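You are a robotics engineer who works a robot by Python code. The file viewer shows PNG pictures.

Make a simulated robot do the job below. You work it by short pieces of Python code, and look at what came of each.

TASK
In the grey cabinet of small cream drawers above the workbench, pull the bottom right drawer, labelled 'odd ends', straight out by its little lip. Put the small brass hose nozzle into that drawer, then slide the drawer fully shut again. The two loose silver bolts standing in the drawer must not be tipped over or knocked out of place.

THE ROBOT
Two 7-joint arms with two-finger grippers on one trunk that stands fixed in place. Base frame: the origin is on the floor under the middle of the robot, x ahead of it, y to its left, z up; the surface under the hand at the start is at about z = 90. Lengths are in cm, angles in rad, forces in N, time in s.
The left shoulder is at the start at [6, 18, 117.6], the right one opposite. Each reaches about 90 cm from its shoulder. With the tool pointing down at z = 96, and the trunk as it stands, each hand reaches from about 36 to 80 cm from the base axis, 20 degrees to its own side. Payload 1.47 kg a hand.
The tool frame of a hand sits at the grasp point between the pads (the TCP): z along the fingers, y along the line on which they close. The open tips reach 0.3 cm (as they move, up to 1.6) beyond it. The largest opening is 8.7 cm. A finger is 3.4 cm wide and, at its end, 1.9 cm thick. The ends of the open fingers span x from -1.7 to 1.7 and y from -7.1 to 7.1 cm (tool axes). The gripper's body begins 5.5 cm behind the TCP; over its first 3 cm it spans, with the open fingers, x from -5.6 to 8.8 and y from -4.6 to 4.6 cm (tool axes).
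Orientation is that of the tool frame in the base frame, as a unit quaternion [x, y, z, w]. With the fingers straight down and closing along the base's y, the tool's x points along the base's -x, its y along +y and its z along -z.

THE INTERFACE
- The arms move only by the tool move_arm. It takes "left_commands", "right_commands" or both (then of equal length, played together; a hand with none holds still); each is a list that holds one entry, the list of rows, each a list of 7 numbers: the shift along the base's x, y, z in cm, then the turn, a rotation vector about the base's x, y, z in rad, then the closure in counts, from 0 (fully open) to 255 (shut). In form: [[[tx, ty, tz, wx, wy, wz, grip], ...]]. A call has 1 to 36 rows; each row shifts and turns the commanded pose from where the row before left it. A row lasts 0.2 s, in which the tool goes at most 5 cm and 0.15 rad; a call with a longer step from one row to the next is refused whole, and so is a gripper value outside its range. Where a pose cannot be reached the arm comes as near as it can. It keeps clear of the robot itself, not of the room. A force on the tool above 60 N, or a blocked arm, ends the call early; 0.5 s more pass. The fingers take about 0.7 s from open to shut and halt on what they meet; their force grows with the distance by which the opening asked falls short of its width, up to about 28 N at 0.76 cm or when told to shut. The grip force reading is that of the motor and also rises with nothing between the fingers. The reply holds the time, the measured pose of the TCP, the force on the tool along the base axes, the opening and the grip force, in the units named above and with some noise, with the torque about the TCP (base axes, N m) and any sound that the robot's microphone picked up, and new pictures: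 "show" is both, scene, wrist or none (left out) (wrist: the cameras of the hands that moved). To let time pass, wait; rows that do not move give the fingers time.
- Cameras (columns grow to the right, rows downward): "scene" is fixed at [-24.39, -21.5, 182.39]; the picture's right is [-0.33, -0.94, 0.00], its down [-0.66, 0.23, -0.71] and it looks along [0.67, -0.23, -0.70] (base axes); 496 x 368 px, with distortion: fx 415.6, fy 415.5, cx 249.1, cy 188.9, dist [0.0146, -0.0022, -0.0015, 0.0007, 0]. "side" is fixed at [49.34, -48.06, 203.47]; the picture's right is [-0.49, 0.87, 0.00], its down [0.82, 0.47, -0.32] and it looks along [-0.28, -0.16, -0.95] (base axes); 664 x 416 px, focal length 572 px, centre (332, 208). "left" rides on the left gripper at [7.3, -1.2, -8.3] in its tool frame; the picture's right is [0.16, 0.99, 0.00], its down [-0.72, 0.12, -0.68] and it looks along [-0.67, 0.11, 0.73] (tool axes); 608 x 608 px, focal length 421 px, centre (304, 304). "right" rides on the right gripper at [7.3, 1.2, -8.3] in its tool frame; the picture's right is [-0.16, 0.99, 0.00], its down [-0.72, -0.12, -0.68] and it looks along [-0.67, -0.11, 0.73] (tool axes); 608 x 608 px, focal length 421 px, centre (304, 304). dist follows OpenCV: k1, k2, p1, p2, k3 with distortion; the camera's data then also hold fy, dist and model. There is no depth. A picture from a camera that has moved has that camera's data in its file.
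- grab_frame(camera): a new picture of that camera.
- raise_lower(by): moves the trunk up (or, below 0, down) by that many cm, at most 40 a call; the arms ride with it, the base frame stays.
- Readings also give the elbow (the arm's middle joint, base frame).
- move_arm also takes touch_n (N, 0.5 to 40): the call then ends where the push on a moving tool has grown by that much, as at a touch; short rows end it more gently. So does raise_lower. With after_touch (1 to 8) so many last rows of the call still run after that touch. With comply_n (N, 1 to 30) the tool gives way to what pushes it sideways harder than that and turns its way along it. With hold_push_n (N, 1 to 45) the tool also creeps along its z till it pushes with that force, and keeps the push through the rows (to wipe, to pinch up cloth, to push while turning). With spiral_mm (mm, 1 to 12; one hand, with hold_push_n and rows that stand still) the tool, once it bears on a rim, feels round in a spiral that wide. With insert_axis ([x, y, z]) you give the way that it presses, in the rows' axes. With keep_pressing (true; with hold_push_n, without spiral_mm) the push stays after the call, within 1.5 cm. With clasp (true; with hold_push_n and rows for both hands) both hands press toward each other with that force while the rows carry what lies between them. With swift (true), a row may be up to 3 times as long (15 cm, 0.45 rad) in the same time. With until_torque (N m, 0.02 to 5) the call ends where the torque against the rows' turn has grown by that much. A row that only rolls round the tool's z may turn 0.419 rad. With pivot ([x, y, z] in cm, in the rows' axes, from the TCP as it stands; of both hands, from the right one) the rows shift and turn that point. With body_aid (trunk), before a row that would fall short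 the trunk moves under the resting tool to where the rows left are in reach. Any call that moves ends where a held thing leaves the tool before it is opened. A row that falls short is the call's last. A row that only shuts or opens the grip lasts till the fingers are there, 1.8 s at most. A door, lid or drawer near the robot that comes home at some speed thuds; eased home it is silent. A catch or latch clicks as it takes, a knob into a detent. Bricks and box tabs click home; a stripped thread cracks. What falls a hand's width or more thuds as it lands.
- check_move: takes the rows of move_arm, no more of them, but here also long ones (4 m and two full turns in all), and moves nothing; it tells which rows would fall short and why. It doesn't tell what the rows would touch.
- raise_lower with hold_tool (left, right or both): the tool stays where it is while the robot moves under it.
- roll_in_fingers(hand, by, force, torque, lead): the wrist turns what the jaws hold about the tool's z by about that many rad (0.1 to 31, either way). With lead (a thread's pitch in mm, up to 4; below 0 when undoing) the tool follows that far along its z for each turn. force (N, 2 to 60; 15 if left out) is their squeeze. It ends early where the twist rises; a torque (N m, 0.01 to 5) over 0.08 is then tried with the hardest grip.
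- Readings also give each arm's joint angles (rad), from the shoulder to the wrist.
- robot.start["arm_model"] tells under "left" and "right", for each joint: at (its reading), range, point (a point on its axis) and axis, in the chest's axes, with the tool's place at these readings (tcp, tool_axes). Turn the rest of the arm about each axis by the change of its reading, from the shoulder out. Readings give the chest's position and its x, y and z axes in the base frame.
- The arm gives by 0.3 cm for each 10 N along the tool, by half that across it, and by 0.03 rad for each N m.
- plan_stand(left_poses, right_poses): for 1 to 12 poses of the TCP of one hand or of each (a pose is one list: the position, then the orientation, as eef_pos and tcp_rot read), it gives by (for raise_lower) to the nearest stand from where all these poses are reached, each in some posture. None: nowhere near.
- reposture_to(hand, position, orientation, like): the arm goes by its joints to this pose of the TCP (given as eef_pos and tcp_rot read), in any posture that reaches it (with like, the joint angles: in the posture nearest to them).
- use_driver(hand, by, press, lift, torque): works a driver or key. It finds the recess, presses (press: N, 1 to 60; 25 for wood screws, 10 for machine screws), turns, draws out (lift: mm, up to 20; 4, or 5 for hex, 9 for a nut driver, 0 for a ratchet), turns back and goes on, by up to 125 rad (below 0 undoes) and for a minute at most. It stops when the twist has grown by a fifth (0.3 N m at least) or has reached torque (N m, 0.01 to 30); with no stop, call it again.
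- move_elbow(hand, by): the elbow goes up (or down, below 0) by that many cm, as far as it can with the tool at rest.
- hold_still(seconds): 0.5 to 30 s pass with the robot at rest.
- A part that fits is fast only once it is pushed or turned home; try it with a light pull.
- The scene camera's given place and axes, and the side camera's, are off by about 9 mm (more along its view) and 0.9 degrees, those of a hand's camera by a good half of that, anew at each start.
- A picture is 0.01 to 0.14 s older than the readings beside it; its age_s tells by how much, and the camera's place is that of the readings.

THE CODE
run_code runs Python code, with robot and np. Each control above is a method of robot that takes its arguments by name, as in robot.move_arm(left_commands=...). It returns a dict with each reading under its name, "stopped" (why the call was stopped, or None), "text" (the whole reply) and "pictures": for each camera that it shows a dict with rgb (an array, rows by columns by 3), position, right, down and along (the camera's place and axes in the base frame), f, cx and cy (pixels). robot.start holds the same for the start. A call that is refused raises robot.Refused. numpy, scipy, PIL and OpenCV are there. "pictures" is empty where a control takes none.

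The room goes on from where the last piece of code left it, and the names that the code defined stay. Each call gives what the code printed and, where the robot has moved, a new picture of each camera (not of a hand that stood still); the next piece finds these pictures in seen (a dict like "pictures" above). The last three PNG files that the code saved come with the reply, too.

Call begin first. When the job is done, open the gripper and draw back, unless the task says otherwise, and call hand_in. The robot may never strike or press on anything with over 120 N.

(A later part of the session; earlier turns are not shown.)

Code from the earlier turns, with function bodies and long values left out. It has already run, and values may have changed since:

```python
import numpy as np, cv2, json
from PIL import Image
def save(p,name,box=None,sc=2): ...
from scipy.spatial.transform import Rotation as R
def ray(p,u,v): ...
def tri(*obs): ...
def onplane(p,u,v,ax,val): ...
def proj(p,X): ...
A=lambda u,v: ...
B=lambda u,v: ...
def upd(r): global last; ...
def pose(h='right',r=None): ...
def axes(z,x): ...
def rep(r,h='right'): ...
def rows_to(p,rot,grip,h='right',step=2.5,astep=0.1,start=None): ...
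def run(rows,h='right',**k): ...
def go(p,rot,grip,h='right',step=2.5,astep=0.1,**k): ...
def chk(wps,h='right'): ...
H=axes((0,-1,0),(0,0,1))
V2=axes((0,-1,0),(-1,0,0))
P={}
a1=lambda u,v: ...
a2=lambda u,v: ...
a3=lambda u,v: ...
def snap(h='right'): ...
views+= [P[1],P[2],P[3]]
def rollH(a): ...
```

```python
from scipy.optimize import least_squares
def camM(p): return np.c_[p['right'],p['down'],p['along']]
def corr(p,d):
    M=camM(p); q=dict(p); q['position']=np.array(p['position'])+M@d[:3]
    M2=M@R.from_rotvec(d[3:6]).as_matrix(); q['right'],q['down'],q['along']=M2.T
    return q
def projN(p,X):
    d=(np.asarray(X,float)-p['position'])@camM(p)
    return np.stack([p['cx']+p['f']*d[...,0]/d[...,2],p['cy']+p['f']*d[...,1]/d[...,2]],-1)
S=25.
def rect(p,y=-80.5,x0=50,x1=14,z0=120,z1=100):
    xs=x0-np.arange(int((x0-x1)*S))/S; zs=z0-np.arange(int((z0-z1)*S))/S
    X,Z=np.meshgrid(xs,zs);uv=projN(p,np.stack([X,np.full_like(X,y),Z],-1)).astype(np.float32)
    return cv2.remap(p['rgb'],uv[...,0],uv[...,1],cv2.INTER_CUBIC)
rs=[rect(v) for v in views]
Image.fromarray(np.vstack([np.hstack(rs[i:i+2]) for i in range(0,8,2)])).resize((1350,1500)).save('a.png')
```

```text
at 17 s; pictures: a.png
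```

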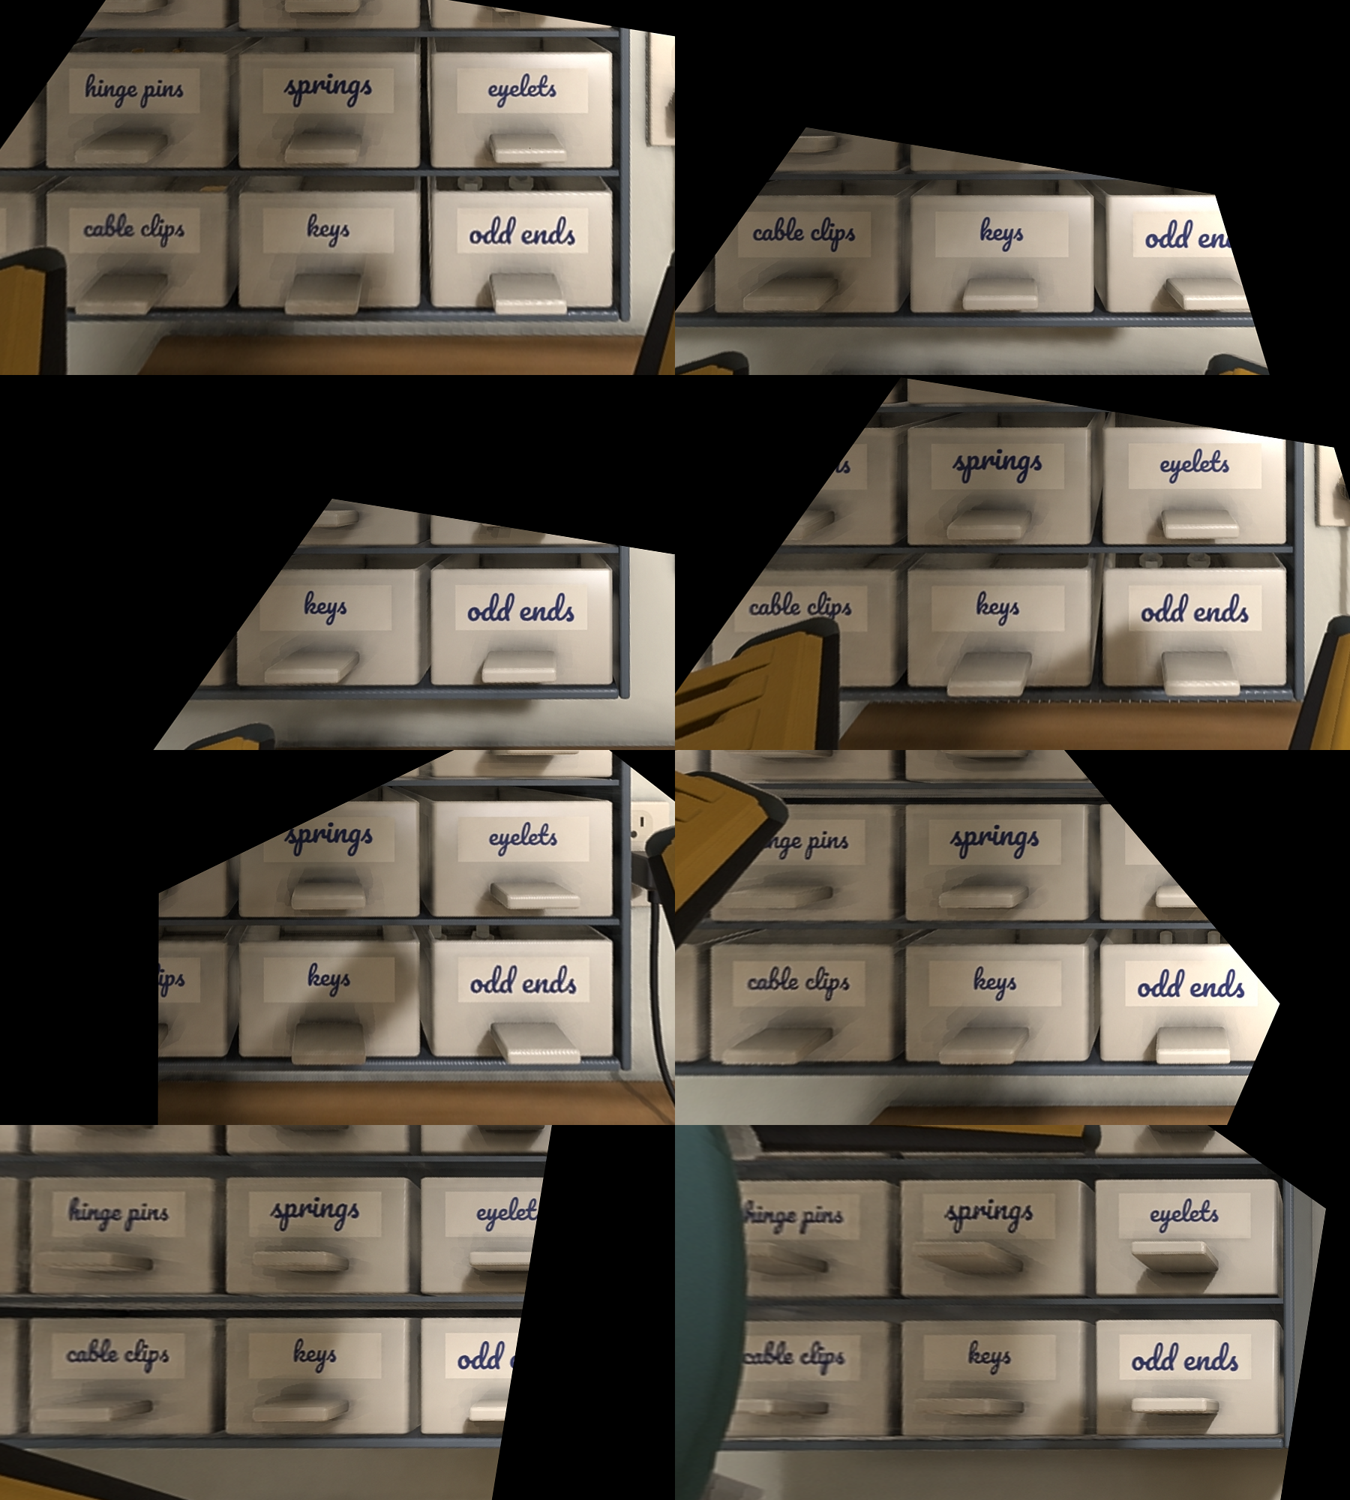

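```python
k=900/675
cents=[(107,89),(160,89),(305,86),(350,86),(505,89),(540,89),(107,229),(160,229),(328,229),(490,234),(548,234)]
gs=[cv2.cvtColor(r_,cv2.COLOR_RGB2GRAY).astype(np.float32) for r_ in rs]
obs=[];X0=[]
for j,(cu,cv) in enumerate(cents):
    cu,cv=int(cu*k),int(cv*k);T=gs[0][cv-20:cv+21,cu-28:cu+29]
    X0.append([50-cu/S,-80.5,120-cv/S])
    for i,g in enumerate(gs):
        m=cv2.matchTemplate(g[cv-50:cv+51,cu-63:cu+64],T,cv2.TM_CCOEFF_NORMED)
        _,mx,_,(a,b)=cv2.minMaxLoc(m)
        if mx<0.8 or a in(0,m.shape[1]-1) or b in (0,m.shape[0]-1): continue
        sub=lambda l,c,r:(l-r)/(2*(l-2*c+r))
        u=cu-35+a+sub(*m[b,a-1:a+2]);v=cv-30+b+sub(*m[b-1:b+2,a])
        obs.append((i,j,projN(views[i],[50-u/S,-80.5,120-v/S])))
print(len(obs))
X0=np.array(X0);nv=len(views)
def res(x):
    d=x[:6];X=x[6:6+X0.size].reshape(-1,3);e=x[6+X0.size:].reshape(-1,6)
    cs=[corr(v,d+e[i]) for i,v in enumerate(views)]
    r=[(projN(cs[i],X[j])-uv)/0.3 for i,j,uv in obs]
    return np.concatenate(r+[d[:3]/0.35,d[3:]/0.006,(e[:,:3]/0.05).ravel(),(e[:,3:]/0.002).ravel(),(X[:,1]-X[:,1].mean())/0.05])
o=least_squares(res,np.r_[np.zeros(6),X0.ravel(),np.zeros(nv*6)],loss='soft_l1')
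D=o.x[:6];print(D.round(4),np.sqrt(np.mean(o.fun[:2*len(obs)]**2))*0.3)
cov=np.linalg.inv(o.jac.T@o.jac);print(np.sqrt(np.diag(cov))[:6].round(4),np.sqrt(np.diag(cov))[33:39].round(3))
print(o.x[6:6+X0.size].reshape(-1,3).round(2))
E=o.x[6+X0.size:].reshape(-1,6);print(E.round(3))
for i in (1,2,3): P[i]=corr(views[i-1],D+E[i-1])
print('front TL',tri(a1(145,275),a2(893,68),a3(116,80)))
print('front BL',tri(a1(180,648),a2(878,364),a3(243,468)))
print('front BR',tri(a1(850,565),a3(826,383)))
print('front TR',tri(a1(913,167),(P[3],417,41)))
print('lip front top L',tri(a1(408,603),a2(1058,302),a3(397,400)))
print('lip front bot L',tri(a1(412,640),a2(1058,332),a3(402,438)))
print('lip front top R',tri(a1(673,572),a3(634,366)))
print('lip front bot R',tri(a1(675,607),a3(634,402)))
print('lip root L',tri(a1(388,525),a2(1026,270),a3(402,343)))
print('lip root R',tri(a1(636,494),a3(620,309)))
print('noz top',tri((P[1],225+246/8,355+195/8),(P[2],240+300/8,340+160/8),(corr(views[3],D+E[3]),216,414)))
print('noz base front',tri((P[1],225+350/8,355+578/8),(P[2],240+440/8,340+722/8)))
print('bench back corner',tri((P[1],178,306),a2(337,552),(corr(views[5],D+E[5]),337,344)))
save(views[7],'a.png',(260,80,380,260),6)
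```

```text
60
[-0.2008 -0.1453 -0.132  -0.0009 -0.003   0.0012] 0.06929209003754491
[0.063  0.271  0.2904 0.0018 0.0033 0.0034] [0.05  0.408 0.046 0.059 0.408 0.052]
[[ 44.55 -80.23 115.5 ]
 [ 41.72 -80.23 115.5 ]
 [ 34.03 -80.24 115.64]
 [ 31.64 -80.24 115.64]
 [ 23.39 -80.25 115.46]
 [ 21.52 -80.25 115.46]
 [ 44.59 -80.24 108.03]
 [ 41.76 -80.24 108.03]
 [ 32.81 -80.25 108.02]
 [ 24.2  -80.25 107.72]
 [ 21.13 -80.25 107.72]]
[[-0.033  0.102 -0.074 -0.002 -0.    -0.001]
 [-0.015 -0.126  0.054  0.001 -0.    -0.001]
 [-0.024  0.011 -0.024 -0.    -0.002  0.   ]
 [ 0.095 -0.027  0.142 -0.     0.001  0.001]
 [ 0.     0.04  -0.119 -0.     0.     0.   ]
 [ 0.048 -0.021  0.022 -0.     0.001  0.   ]
 [ 0.025 -0.01   0.02   0.001  0.001 -0.001]
 [-0.073  0.011 -0.016 -0.    -0.001  0.001]]
front TL (array([ 27.21, -80.48, 109.83]), [0.02, 0.02, 0.02])
front BL (array([ 27.24, -80.26, 103.84]), [0.01, 0.01, 0.01])
front BR (array([ 17.61, -80.41, 103.72]), [0.01, 0.01])
front TR (array([ 17.67, -80.34, 109.9 ]), [0.03, 0.03])
lip front top L (array([ 24.16, -78.55, 105.52]), [0.04, 0.03, 0.02])
lip front bot L (array([ 24.16, -78.31, 105.02]), [0.0, 0.01, 0.01])
lip front top R (array([ 20.69, -78.51, 105.49]), [0.02, 0.02])
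lip front bot R (array([ 20.74, -78.19, 105.13]), [0.01, 0.01])
lip root L (array([ 24.16, -80.32, 105.53]), [0.01, 0.01, 0.02])
lip root R (array([ 20.76, -80.26, 105.55]), [0.02, 0.02])
noz top (array([ 36.54, -77.35,  95.77]), [0.01, 0.02, 0.02])
noz base front (array([ 36.45, -75.86,  90.65]), [0.01, 0.01])
bench back corner (array([ 49.24, -93.84,  90.52]), [0.14, 0.1, 0.24])
at 17 s; pictures: a.png
```

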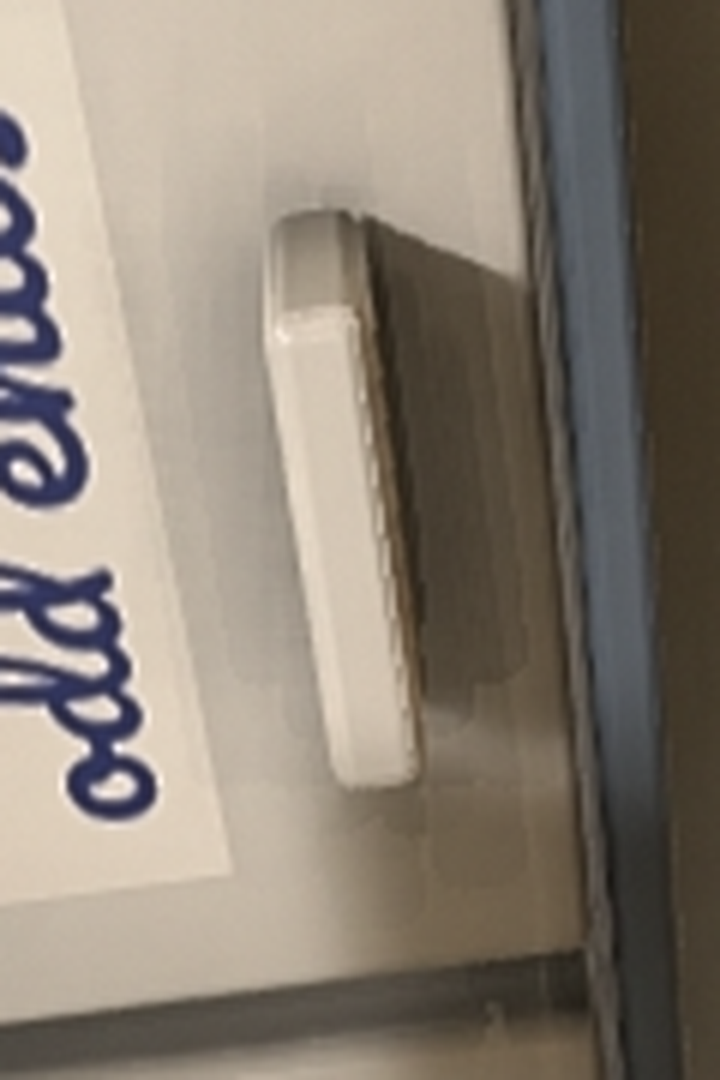

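```python
print(onplane(corr(views[7],D+E[7]),260+315/6,80+330/6,1,-78.4),onplane(corr(views[7],D+E[7]),260+378/6,80+785/6,1,-78.4))
r=run([[0,0,0,0,0,0,255]]*2)
pc=snap()
r=run([[0,0,0,0,0,0,185]]*2)
go((22.43,-74,105.22),V2,185,step=1)
p=snap()
Image.fromarray(np.hstack([pc['rgb'],p['rgb']])).save('a.png')
```

```text
[ 20.84 -78.4  105.27] [ 24.23 -78.4  105.3 ]
t 18.6 stop None pos [22.12, -69.9, 105.61] rot [0.0, -0.707, 0.708, 0.002] F [0.0, -0.5, 0.1] T [-0.01, 0.0, 0.01] w 0.0 gf 16.6 q [1.056, 0.536, -0.098, 2.203, -2.716, 1.532, 1.445] elb [16.32, -46.0, 138.53]
t 19.6 stop None pos [22.1, -69.9, 105.61] rot [0.0, -0.707, 0.708, 0.002] F [-0.1, 0.3, -0.1] T [-0.01, 0.01, -0.03] w 2.53 gf 5.1 q [1.056, 0.536, -0.098, 2.203, -2.716, 1.532, 1.445] elb [16.32, -46.0, 138.53]
t 21.1 stop None pos [22.4, -74.03, 105.05] rot [0.0, -0.707, 0.708, 0.002] F [-0.4, -0.1, 0.1] T [-0.03, 0.01, 0.0] w 2.53 gf 4.5 q [1.073, 0.572, -0.113, 2.072, -2.737, 1.438, 1.429] elb [16.68, -46.67, 137.44]
at 21 s; pictures: scene, right, side, a.png
```

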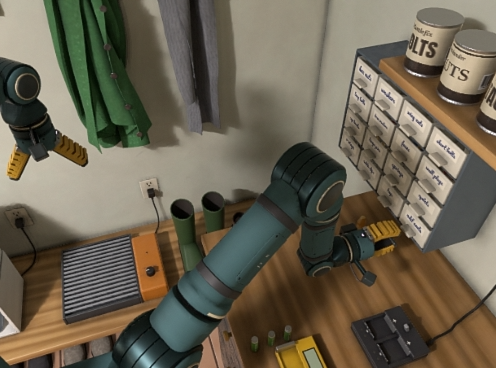

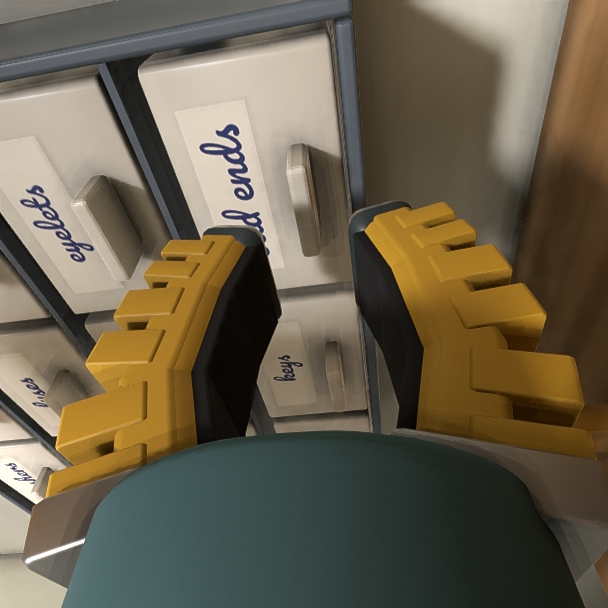

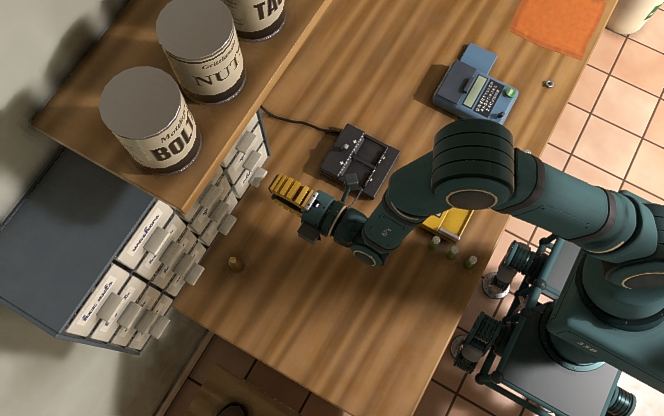

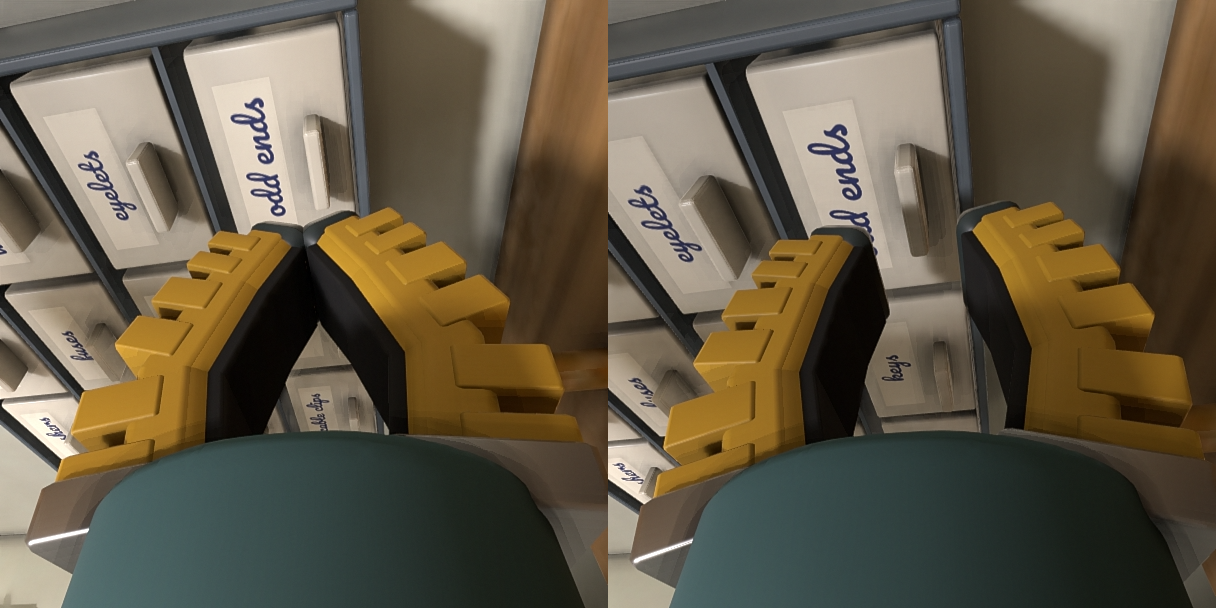

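```python
def mean_pose(n=6,h='right'):
    ps=[];fs=[];ts=[]
    for i in range(n):
        r=upd(robot.hold_still(seconds=0.5));ps.append(r[h+'_eef_pos']);fs.append(r[h+'_force']);ts.append(r[h+'_torque'])
    print('mean pos',np.mean(ps,0).round(2),'sd',np.std(ps,0).round(2),'F',np.mean(fs,0).round(2),'T',np.mean(ts,0).round(3),'w',r[h+'_width'],'gf',r[h+'_gripper_force'])
    return np.mean(ps,0)
m=mean_pose()
d=np.array([22.45,-77.8,105.25])-m
run([[*(d/12),0,0,0,185]]*12,touch_n=2)
m=mean_pose()
p=snap();save(p,'a.png',(180,130,440,390),4)
```

```text
mean pos [ 22.42 -74.   105.08] sd [0. 0. 0.] F [ 0.17  0.1  -0.15] T [-0.003 -0.007 -0.008] w 2.53 gf 4.2
t 26.9 stop None pos [22.55, -77.98, 105.28] rot [0.0, -0.707, 0.708, 0.002] F [0.2, 0.2, 0.2] T [-0.04, 0.01, -0.03] w 2.53 gf 4.6 q [1.096, 0.599, -0.129, 1.946, -2.756, 1.337, 1.417] elb [16.22, -47.41, 136.51]
mean pos [ 22.56 -77.96 105.27] sd [0. 0. 0.] F [0.2  0.28 0.05] T [0.003 0.005 0.013] w 2.53 gf 5.0
at 30 s; pictures: scene, right, side, a.png
```

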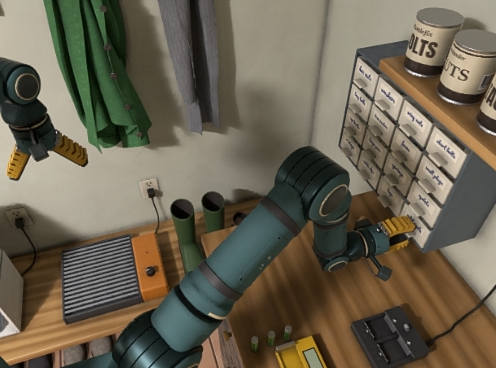

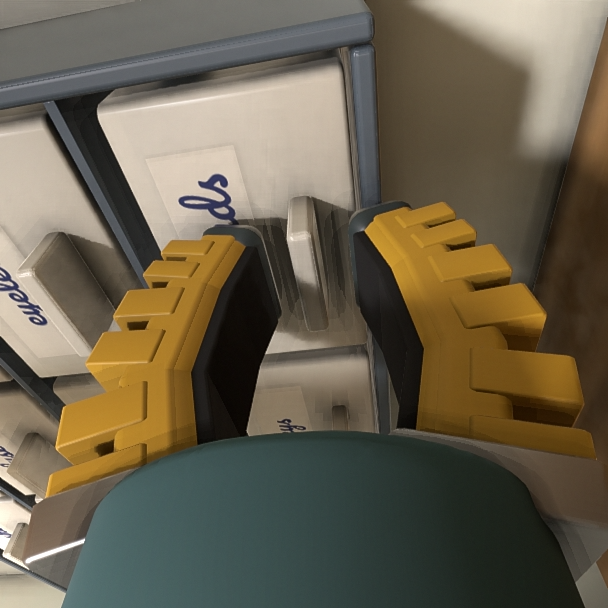

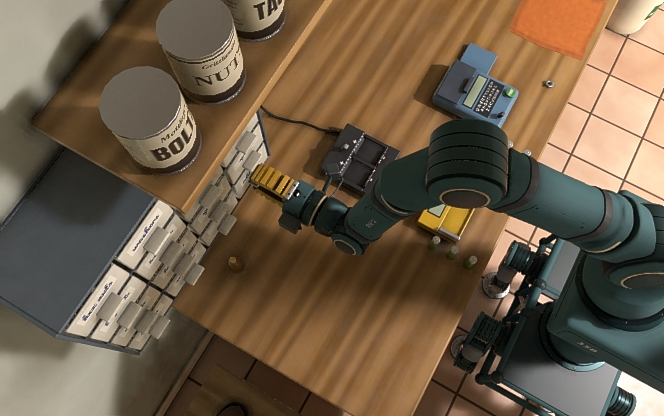

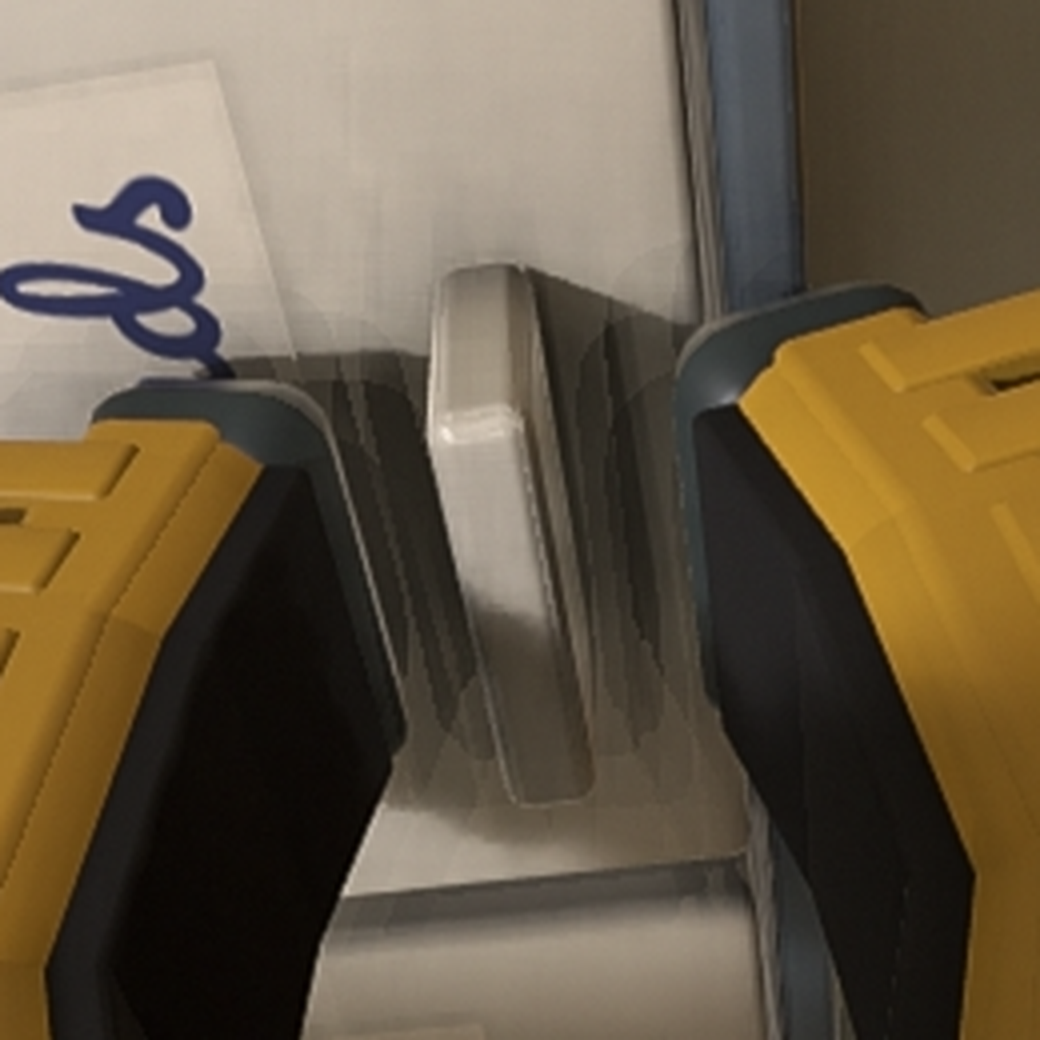

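```python
r=run([[0,-0.06,0,0,0,0,185]]*22,touch_n=1.5)
print(r['text'])
m=mean_pose(2)
p=snap();save(p,'a.png',(180,130,440,390),4)
```

```text
t 32.6 stop stopped in row 11 (right hand): the force on the tool changed by as much as was asked; the commanded pose now lies on the row's line, as far along as the tool got pos [22.55, -78.5, 105.23] rot [0.0, -0.707, 0.708, 0.002] F [0.0, 0.8, -0.5] T [0.0, -0.03, -0.01] w 2.53 gf 4.7 q [1.098, 0.604, -0.131, 1.93, -2.758, 1.326, 1.415] elb [16.42, -47.67, 136.21]
t: 32.6
left_eef_pos: [46.24, -4.72, 127.03]
left_tcp_rot: [0.0, 1.0, 0.001, -0.001]
left_force: [0.3, -0.8, -0.2]
left_torque: [-0.01, 0.02, 0.02]
left_width: 8.67
left_gripper_force: 0.1
left_joint angles: [-0.618, 0.452, 0.056, 1.588, -0.305, 1.337, 0.778]
left_elbow: [21.74, 17.79, 150.66]
right_eef_pos: [22.55, -78.5, 105.23]
right_tcp_rot: [0.0, -0.707, 0.708, 0.002]
right_force: [0.0, 0.8, -0.5]
right_torque: [0.0, -0.03, -0.01]
right_width: 2.53
right_gripper_force: 4.7
right_joint angles: [1.098, 0.604, -0.131, 1.93, -2.758, 1.326, 1.415]
right_elbow: [16.42, -47.67, 136.21]
right joints allow a turn about the tool's z of: [1.745, -6.109]
trunk travel left (down, up): [-17.4, 5.6]
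chest position: [2.87, -0.03, 117.41]
chest axes: [[1.0, 0.0, 0.0], [0.0, 1.0, -0.0001], [0.0, 0.0001, 1.0]]
stopped in row 11 (right hand): the force on the tool changed by as much as was asked; the commanded pose now lies on the row's line, as far along as the tool got
mean pos [ 22.55 -78.5  105.22] sd [0. 0. 0.] F [-0.05  0.85 -0.05] T [-0.01   0.015  0.015] w 2.53 gf 4.5
at 34 s; pictures: scene, right, side, a.png
```

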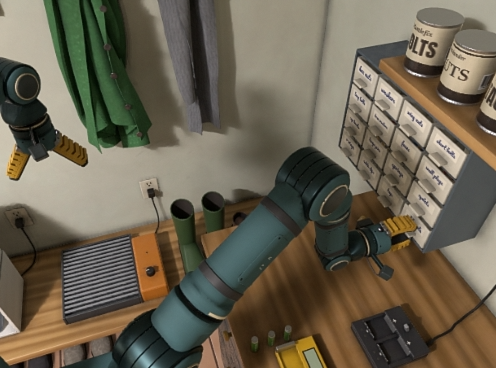

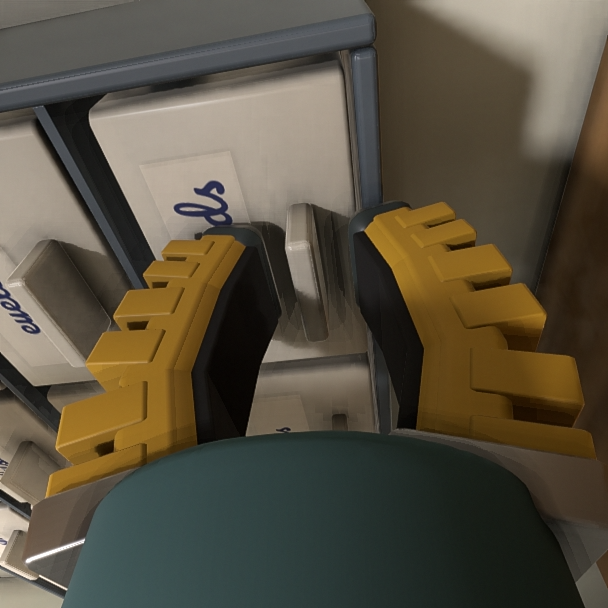

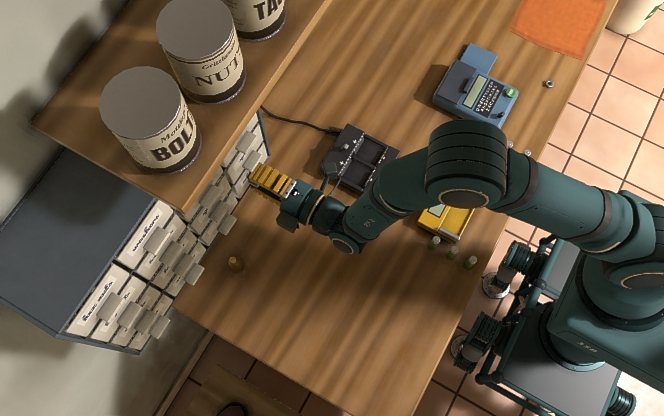

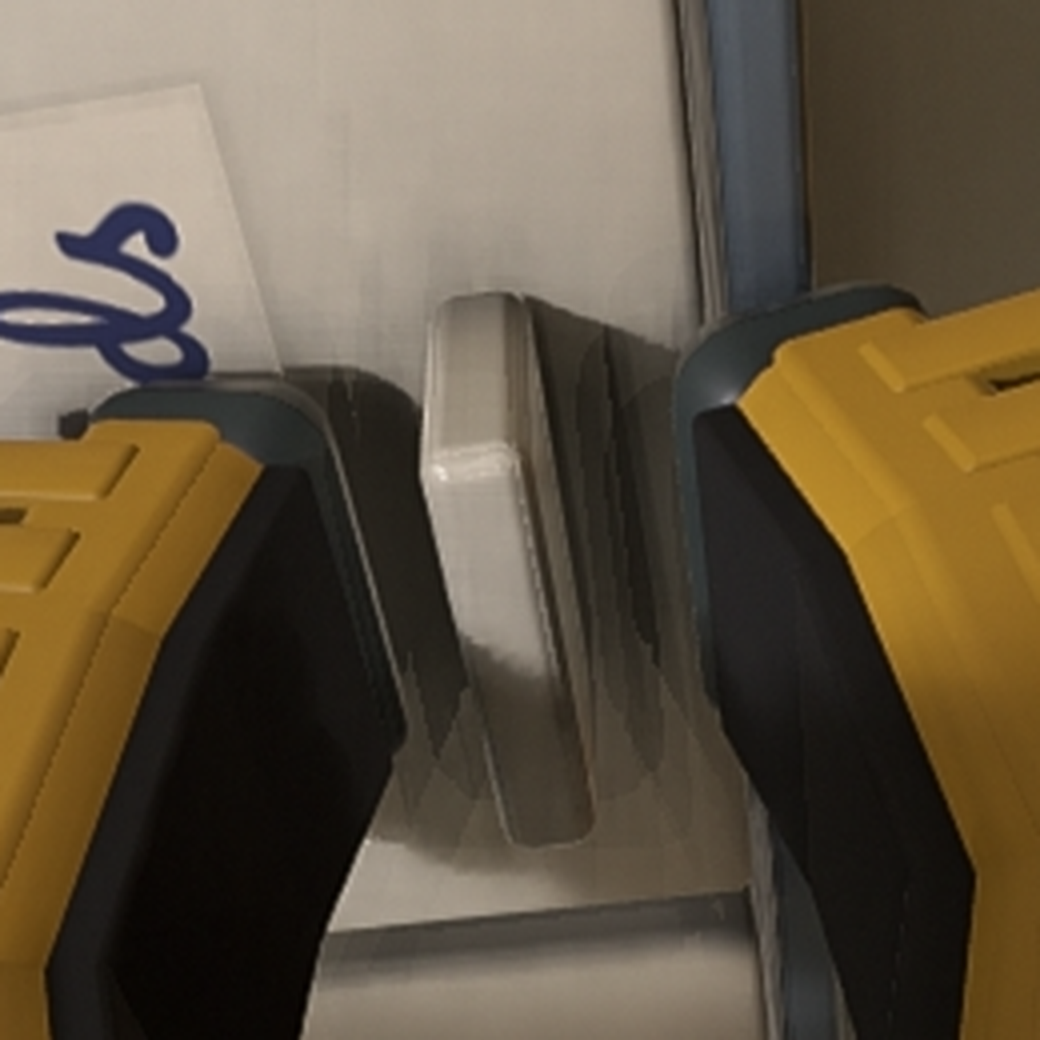

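```python
run([[0,0.08,0.02,0,0,0,185]]*2)
run([[0,0,0,0,0,0,g] for g in (195,205,213,220,225)])
p=snap();save(p,'a.png',(180,130,440,390),4)
run([[0,0,0,0,0,0,g] for g in (234,243)])
m=mean_pose(2)
```

```text
t 34.4 stop None pos [22.42, -78.27, 105.35] rot [-0.001, -0.707, 0.708, 0.001] F [0.3, 0.1, 0.3] T [0.0, 0.02, -0.02] w 2.53 gf 4.7 q [1.096, 0.6, -0.131, 1.934, -2.756, 1.328, 1.415] elb [16.54, -47.46, 136.37]
t 36.5 stop None pos [22.42, -78.26, 105.34] rot [0.0, -0.707, 0.708, 0.002] F [0.1, 0.8, 0.2] T [0.01, -0.01, 0.0] w 1.18 gf 4.5 q [1.096, 0.6, -0.131, 1.934, -2.756, 1.328, 1.415] elb [16.54, -47.46, 136.37]
t 37.5 stop None pos [22.42, -78.24, 105.34] rot [-0.001, -0.707, 0.708, 0.001] F [1.0, 0.2, -1.3] T [-0.01, 0.0, -0.01] w 0.63 gf 7.6 q [1.096, 0.6, -0.131, 1.936, -2.756, 1.328, 1.415] elb [16.54, -47.46, 136.37]
mean pos [ 22.42 -78.24 105.34] sd [0. 0. 0.] F [0.35 0.8  0.  ] T [ 0.005 -0.015 -0.005] w 0.68 gf 7.9
at 39 s; pictures: scene, right, side, a.png
```

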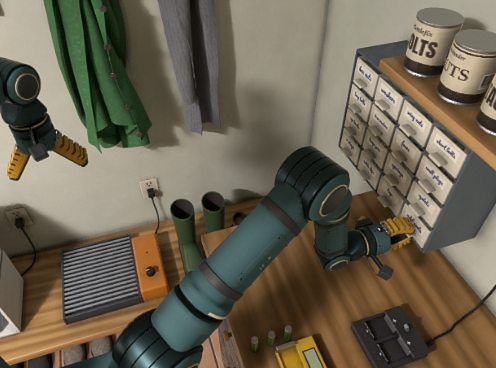

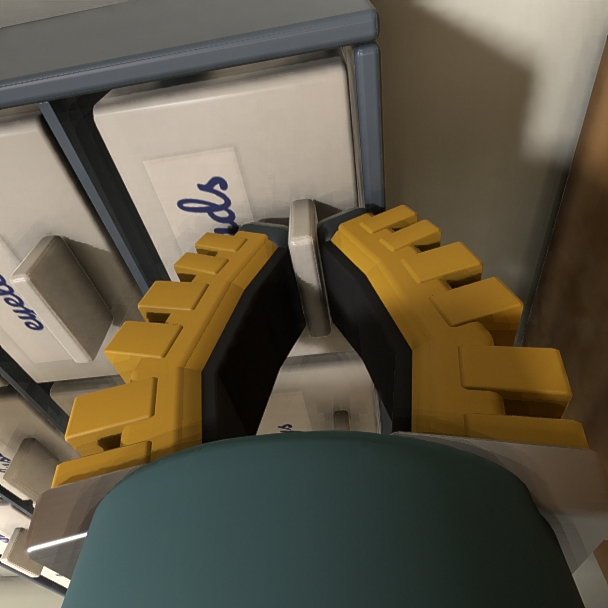

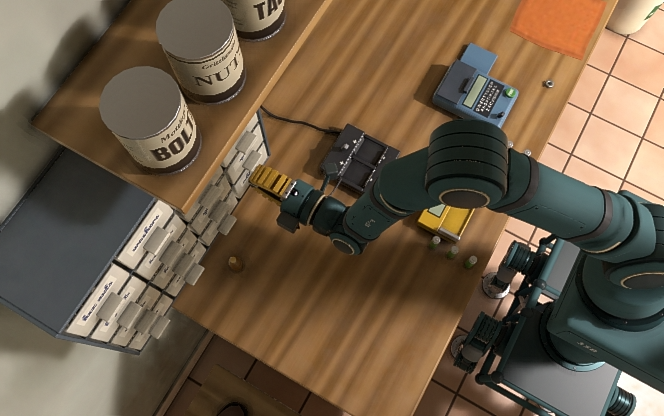

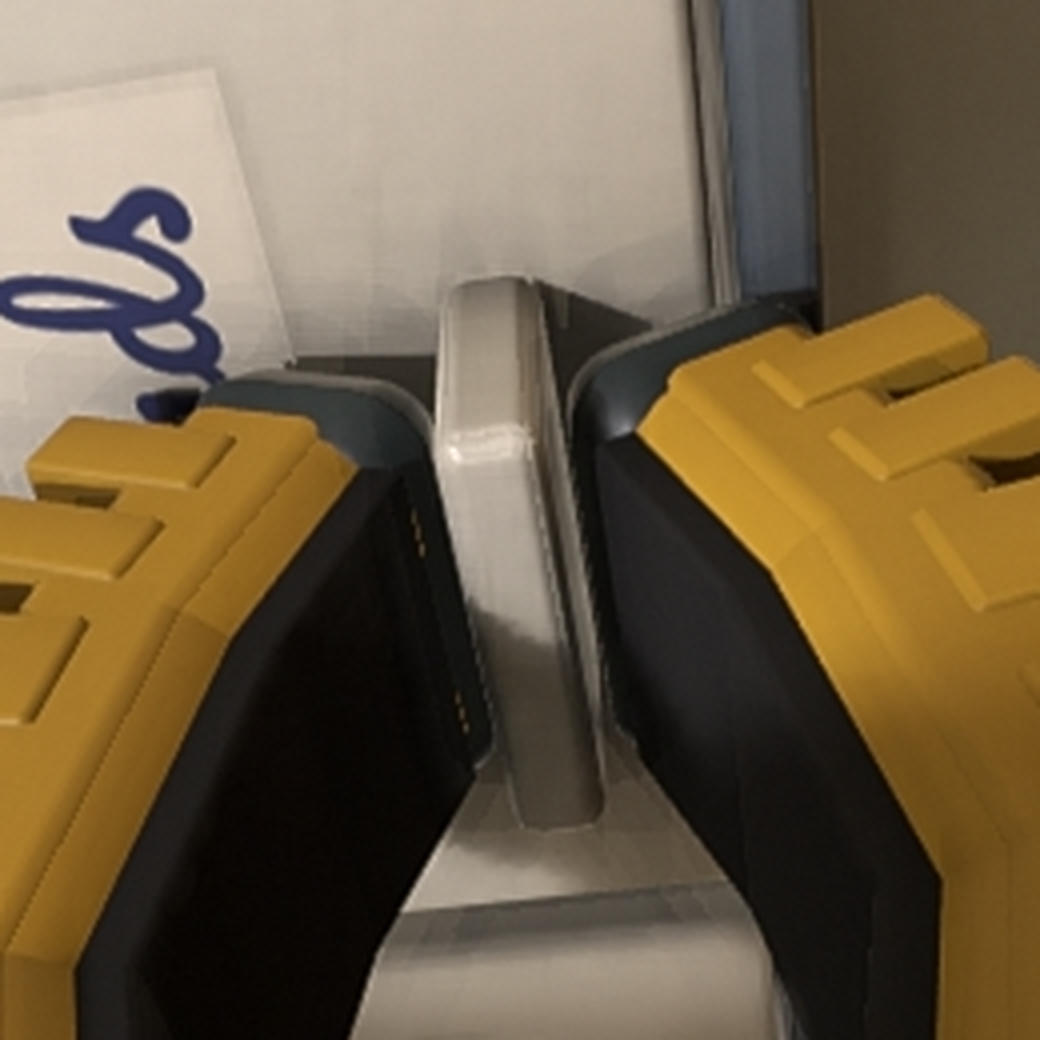

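```python
G=253
run([[0,0,0,0,0,0,G]]*2)
m=mean_pose(2)
def prof(L,vmax,acc=0.03):
    st=[];v=0
    up=list(np.arange(acc,vmax,acc))
    while 2*sum(up)>abs(L): up.pop()
    n=int(np.ceil((abs(L)-2*sum(up))/vmax))
    st=np.array(up+[vmax]*n+up[::-1]);return st*L/st.sum()
r=run([[0,float(d),0,0,0,0,G] for d in prof(2,0.1,0.02)],touch_n=8)
print(r['text'][-300:])
m=mean_pose(2)
```

```text
t 39.3 stop None pos [22.59, -78.03, 105.37] rot [-0.001, -0.707, 0.708, 0.001] F [-0.4, 3.9, -0.3] T [0.01, -0.01, 0.01] w 0.11 gf 26.4 q [1.094, 0.599, -0.131, 1.939, -2.756, 1.33, 1.415] elb [16.1, -47.37, 136.6]
mean pos [ 22.59 -78.03 105.37] sd [0. 0. 0.] F [0.4  3.95 0.6 ] T [-0.015 -0.005 -0.03 ] w 0.11 gf 26.7
t 45.4 stop None pos [22.49, -76.32, 105.42] rot [-0.001, -0.707, 0.708, 0.001] F [2.2, -0.1, -0.2] T [-0.02, 0.0, 0.0] w 0.0 gf 25.9 q [1.08, 0.583, -0.129, 2.002, -2.747, 1.377, 1.422] elb [16.34, -47.09, 136.64]
8, 0.583, -0.129, 2.002, -2.747, 1.377, 1.422]
right_elbow: [16.34, -47.09, 136.64]
right joints allow a turn about the tool's z of: [1.745, -6.109]
trunk travel left (down, up): [-17.4, 5.6]
chest position: [2.89, -0.04, 117.41]
chest axes: [[1.0, 0.0, -0.0002], [0.0, 1.0, 0.0], [0.0002, 0.0, 1.0]]
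mean pos [ 22.49 -76.32 105.42] sd [0. 0. 0.] F [ 2.1  -0.7   0.65] T [ 0.    -0.03   0.015] w 0.0 gf 26.8
at 46 s; pictures: scene, right, side
```

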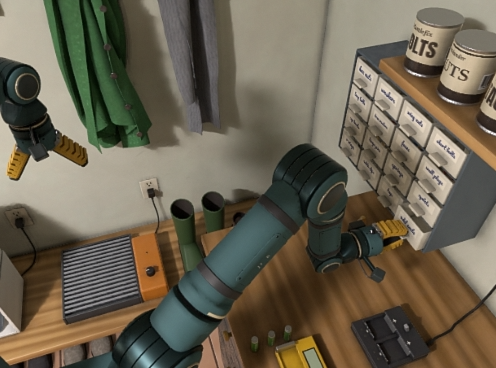

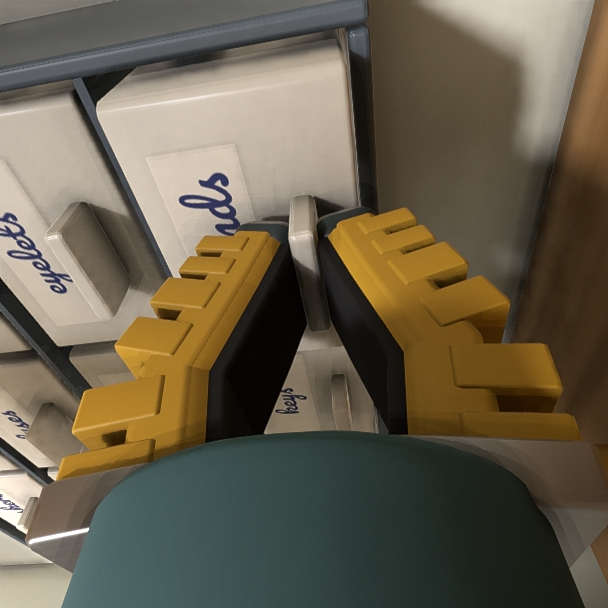

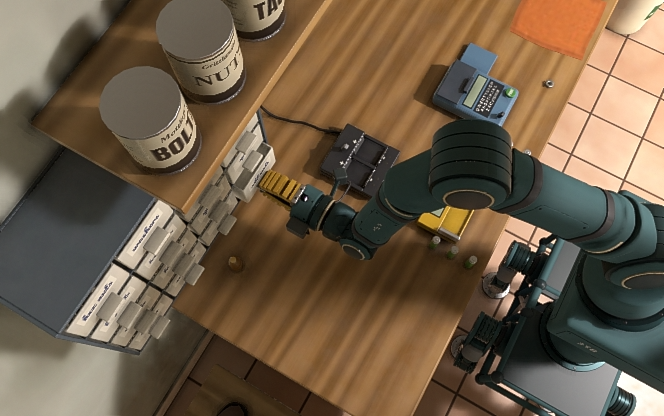

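```python
for i in range(2):
    r=run([[0,float(d),0,0,0,0,G] for d in prof(2.5,0.15,0.03)],touch_n=6)
    m=mean_pose(2)
    if r['stopped']: break
g=robot.grab_frame(camera='side')['pictures']['side'];save(g,'a.png',(200,110,330,240),7)
g=robot.grab_frame(camera='scene')['pictures']['scene'];save(g,'b.png',(350,170,470,280),7)
```

```text
t 50.8 stop None pos [22.5, -73.74, 105.16] rot [-0.001, -0.707, 0.708, 0.001] F [1.1, -1.8, 0.5] T [0.01, -0.01, 0.03] w 0.0 gf 26.5 q [1.061, 0.565, -0.124, 2.08, -2.731, 1.438, 1.433] elb [16.83, -46.76, 137.48]
mean pos [ 22.5  -73.74 105.16] sd [0. 0. 0.] F [ 2.6 -0.1  0.7] T [ 0.01   0.01  -0.005] w 0.0 gf 26.6
t 56.2 stop None pos [22.67, -71.28, 105.29] rot [-0.001, -0.707, 0.708, 0.001] F [2.0, -1.2, -0.2] T [0.02, -0.02, 0.03] w 0.0 gf 26.5 q [1.04, 0.552, -0.117, 2.157, -2.712, 1.501, 1.443] elb [16.69, -46.24, 138.13]
mean pos [ 22.67 -71.28 105.29] sd [0. 0. 0.] F [ 2.9 -0.6  0.3] T [ 0.005 -0.005  0.03 ] w 0.0 gf 26.6
at 57 s; pictures: scene, right, side, a.png, b.png
```

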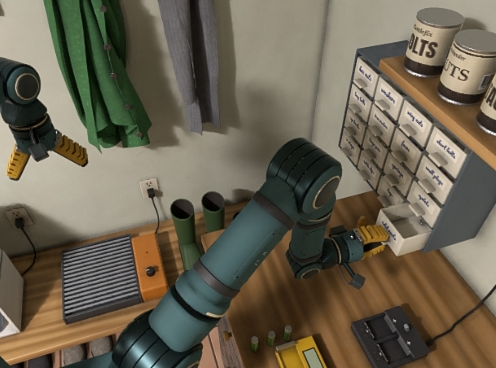

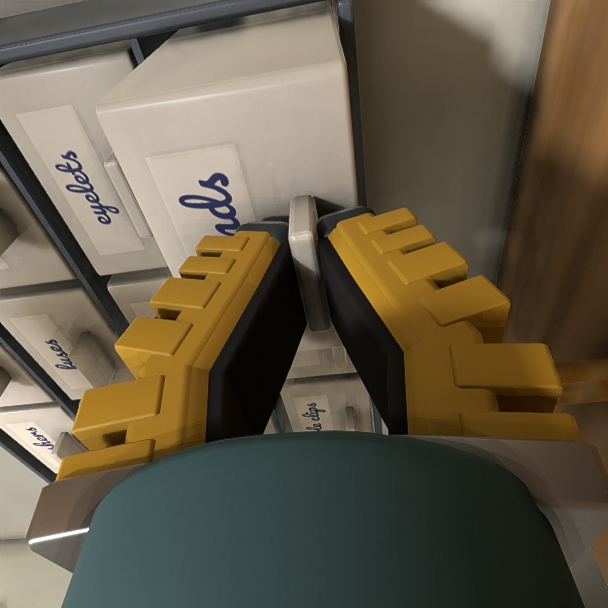

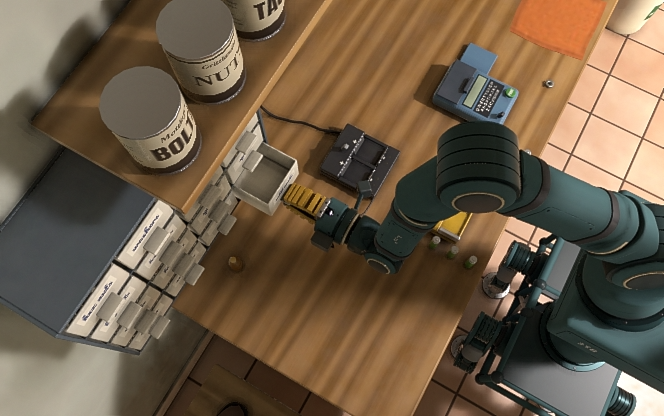

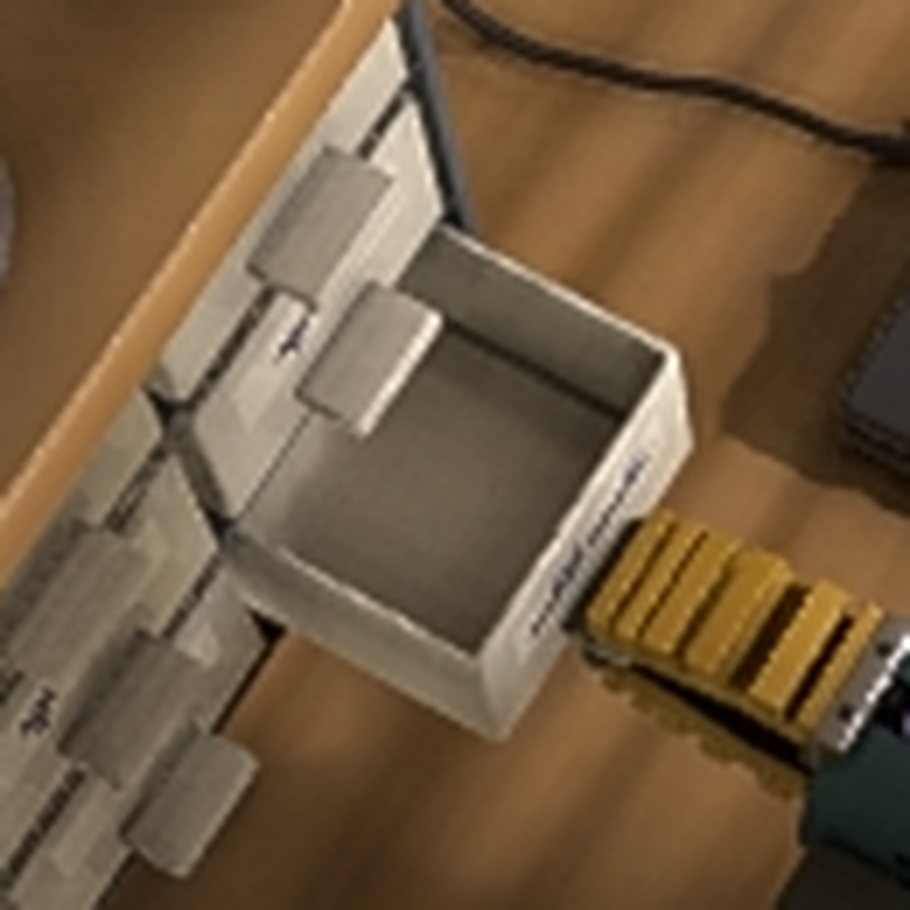

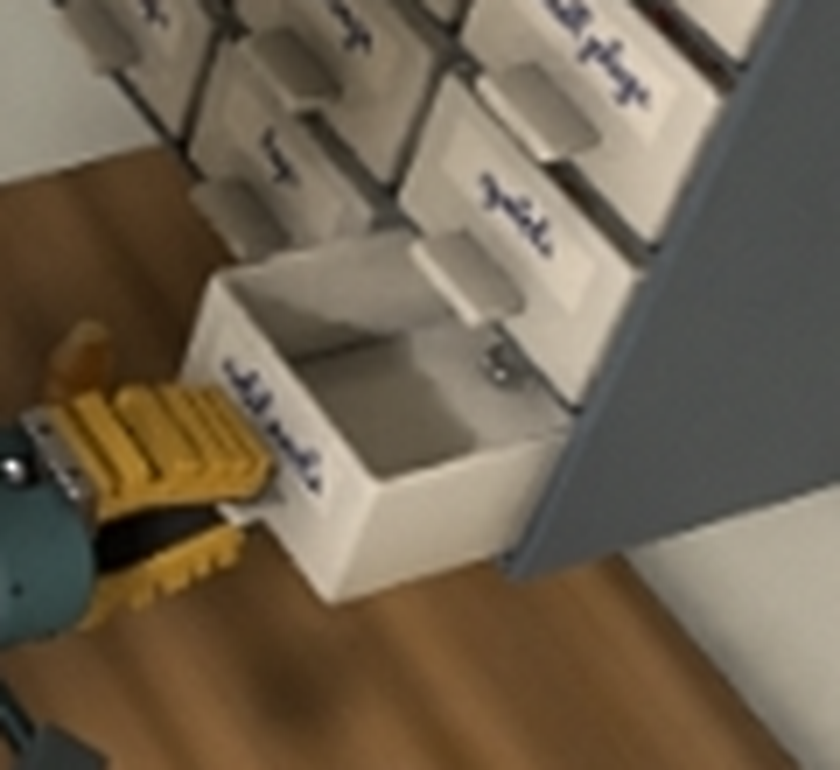

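```python
for L in (1.5,1.5):
    r=run([[0.01/8,float(d),0,0,0,0,G] for d in prof(L,0.08,0.02)],touch_n=3)
    m=mean_pose(2)
    if r['stopped']: break
g=robot.grab_frame(camera='side')['pictures']['side'];save(g,'a.png',(200,110,330,240),7)
g=robot.grab_frame(camera='scene')['pictures']['scene'];save(g,'b.png',(350,170,470,280),7)
```

```text
t 61.3 stop stopped in row 18 (right hand): the force on the tool changed by as much as was asked; the commanded pose now lies on the row's line, as far along as the tool got pos [22.6, -70.19, 105.31] rot [-0.001, -0.707, 0.708, 0.001] F [1.5, 0.7, 0.4] T [0.0, 0.01, -0.03] w 0.0 gf 26.4 q [1.03, 0.548, -0.113, 2.19, -2.702, 1.529, 1.45] elb [17.07, -45.8, 138.26]
mean pos [ 22.6  -70.2  105.31] sd [0. 0. 0.] F [1.8  0.4  0.65] T [-0.005 -0.02   0.02 ] w 0.0 gf 26.7
at 62 s; pictures: scene, right, side, a.png, b.png
```

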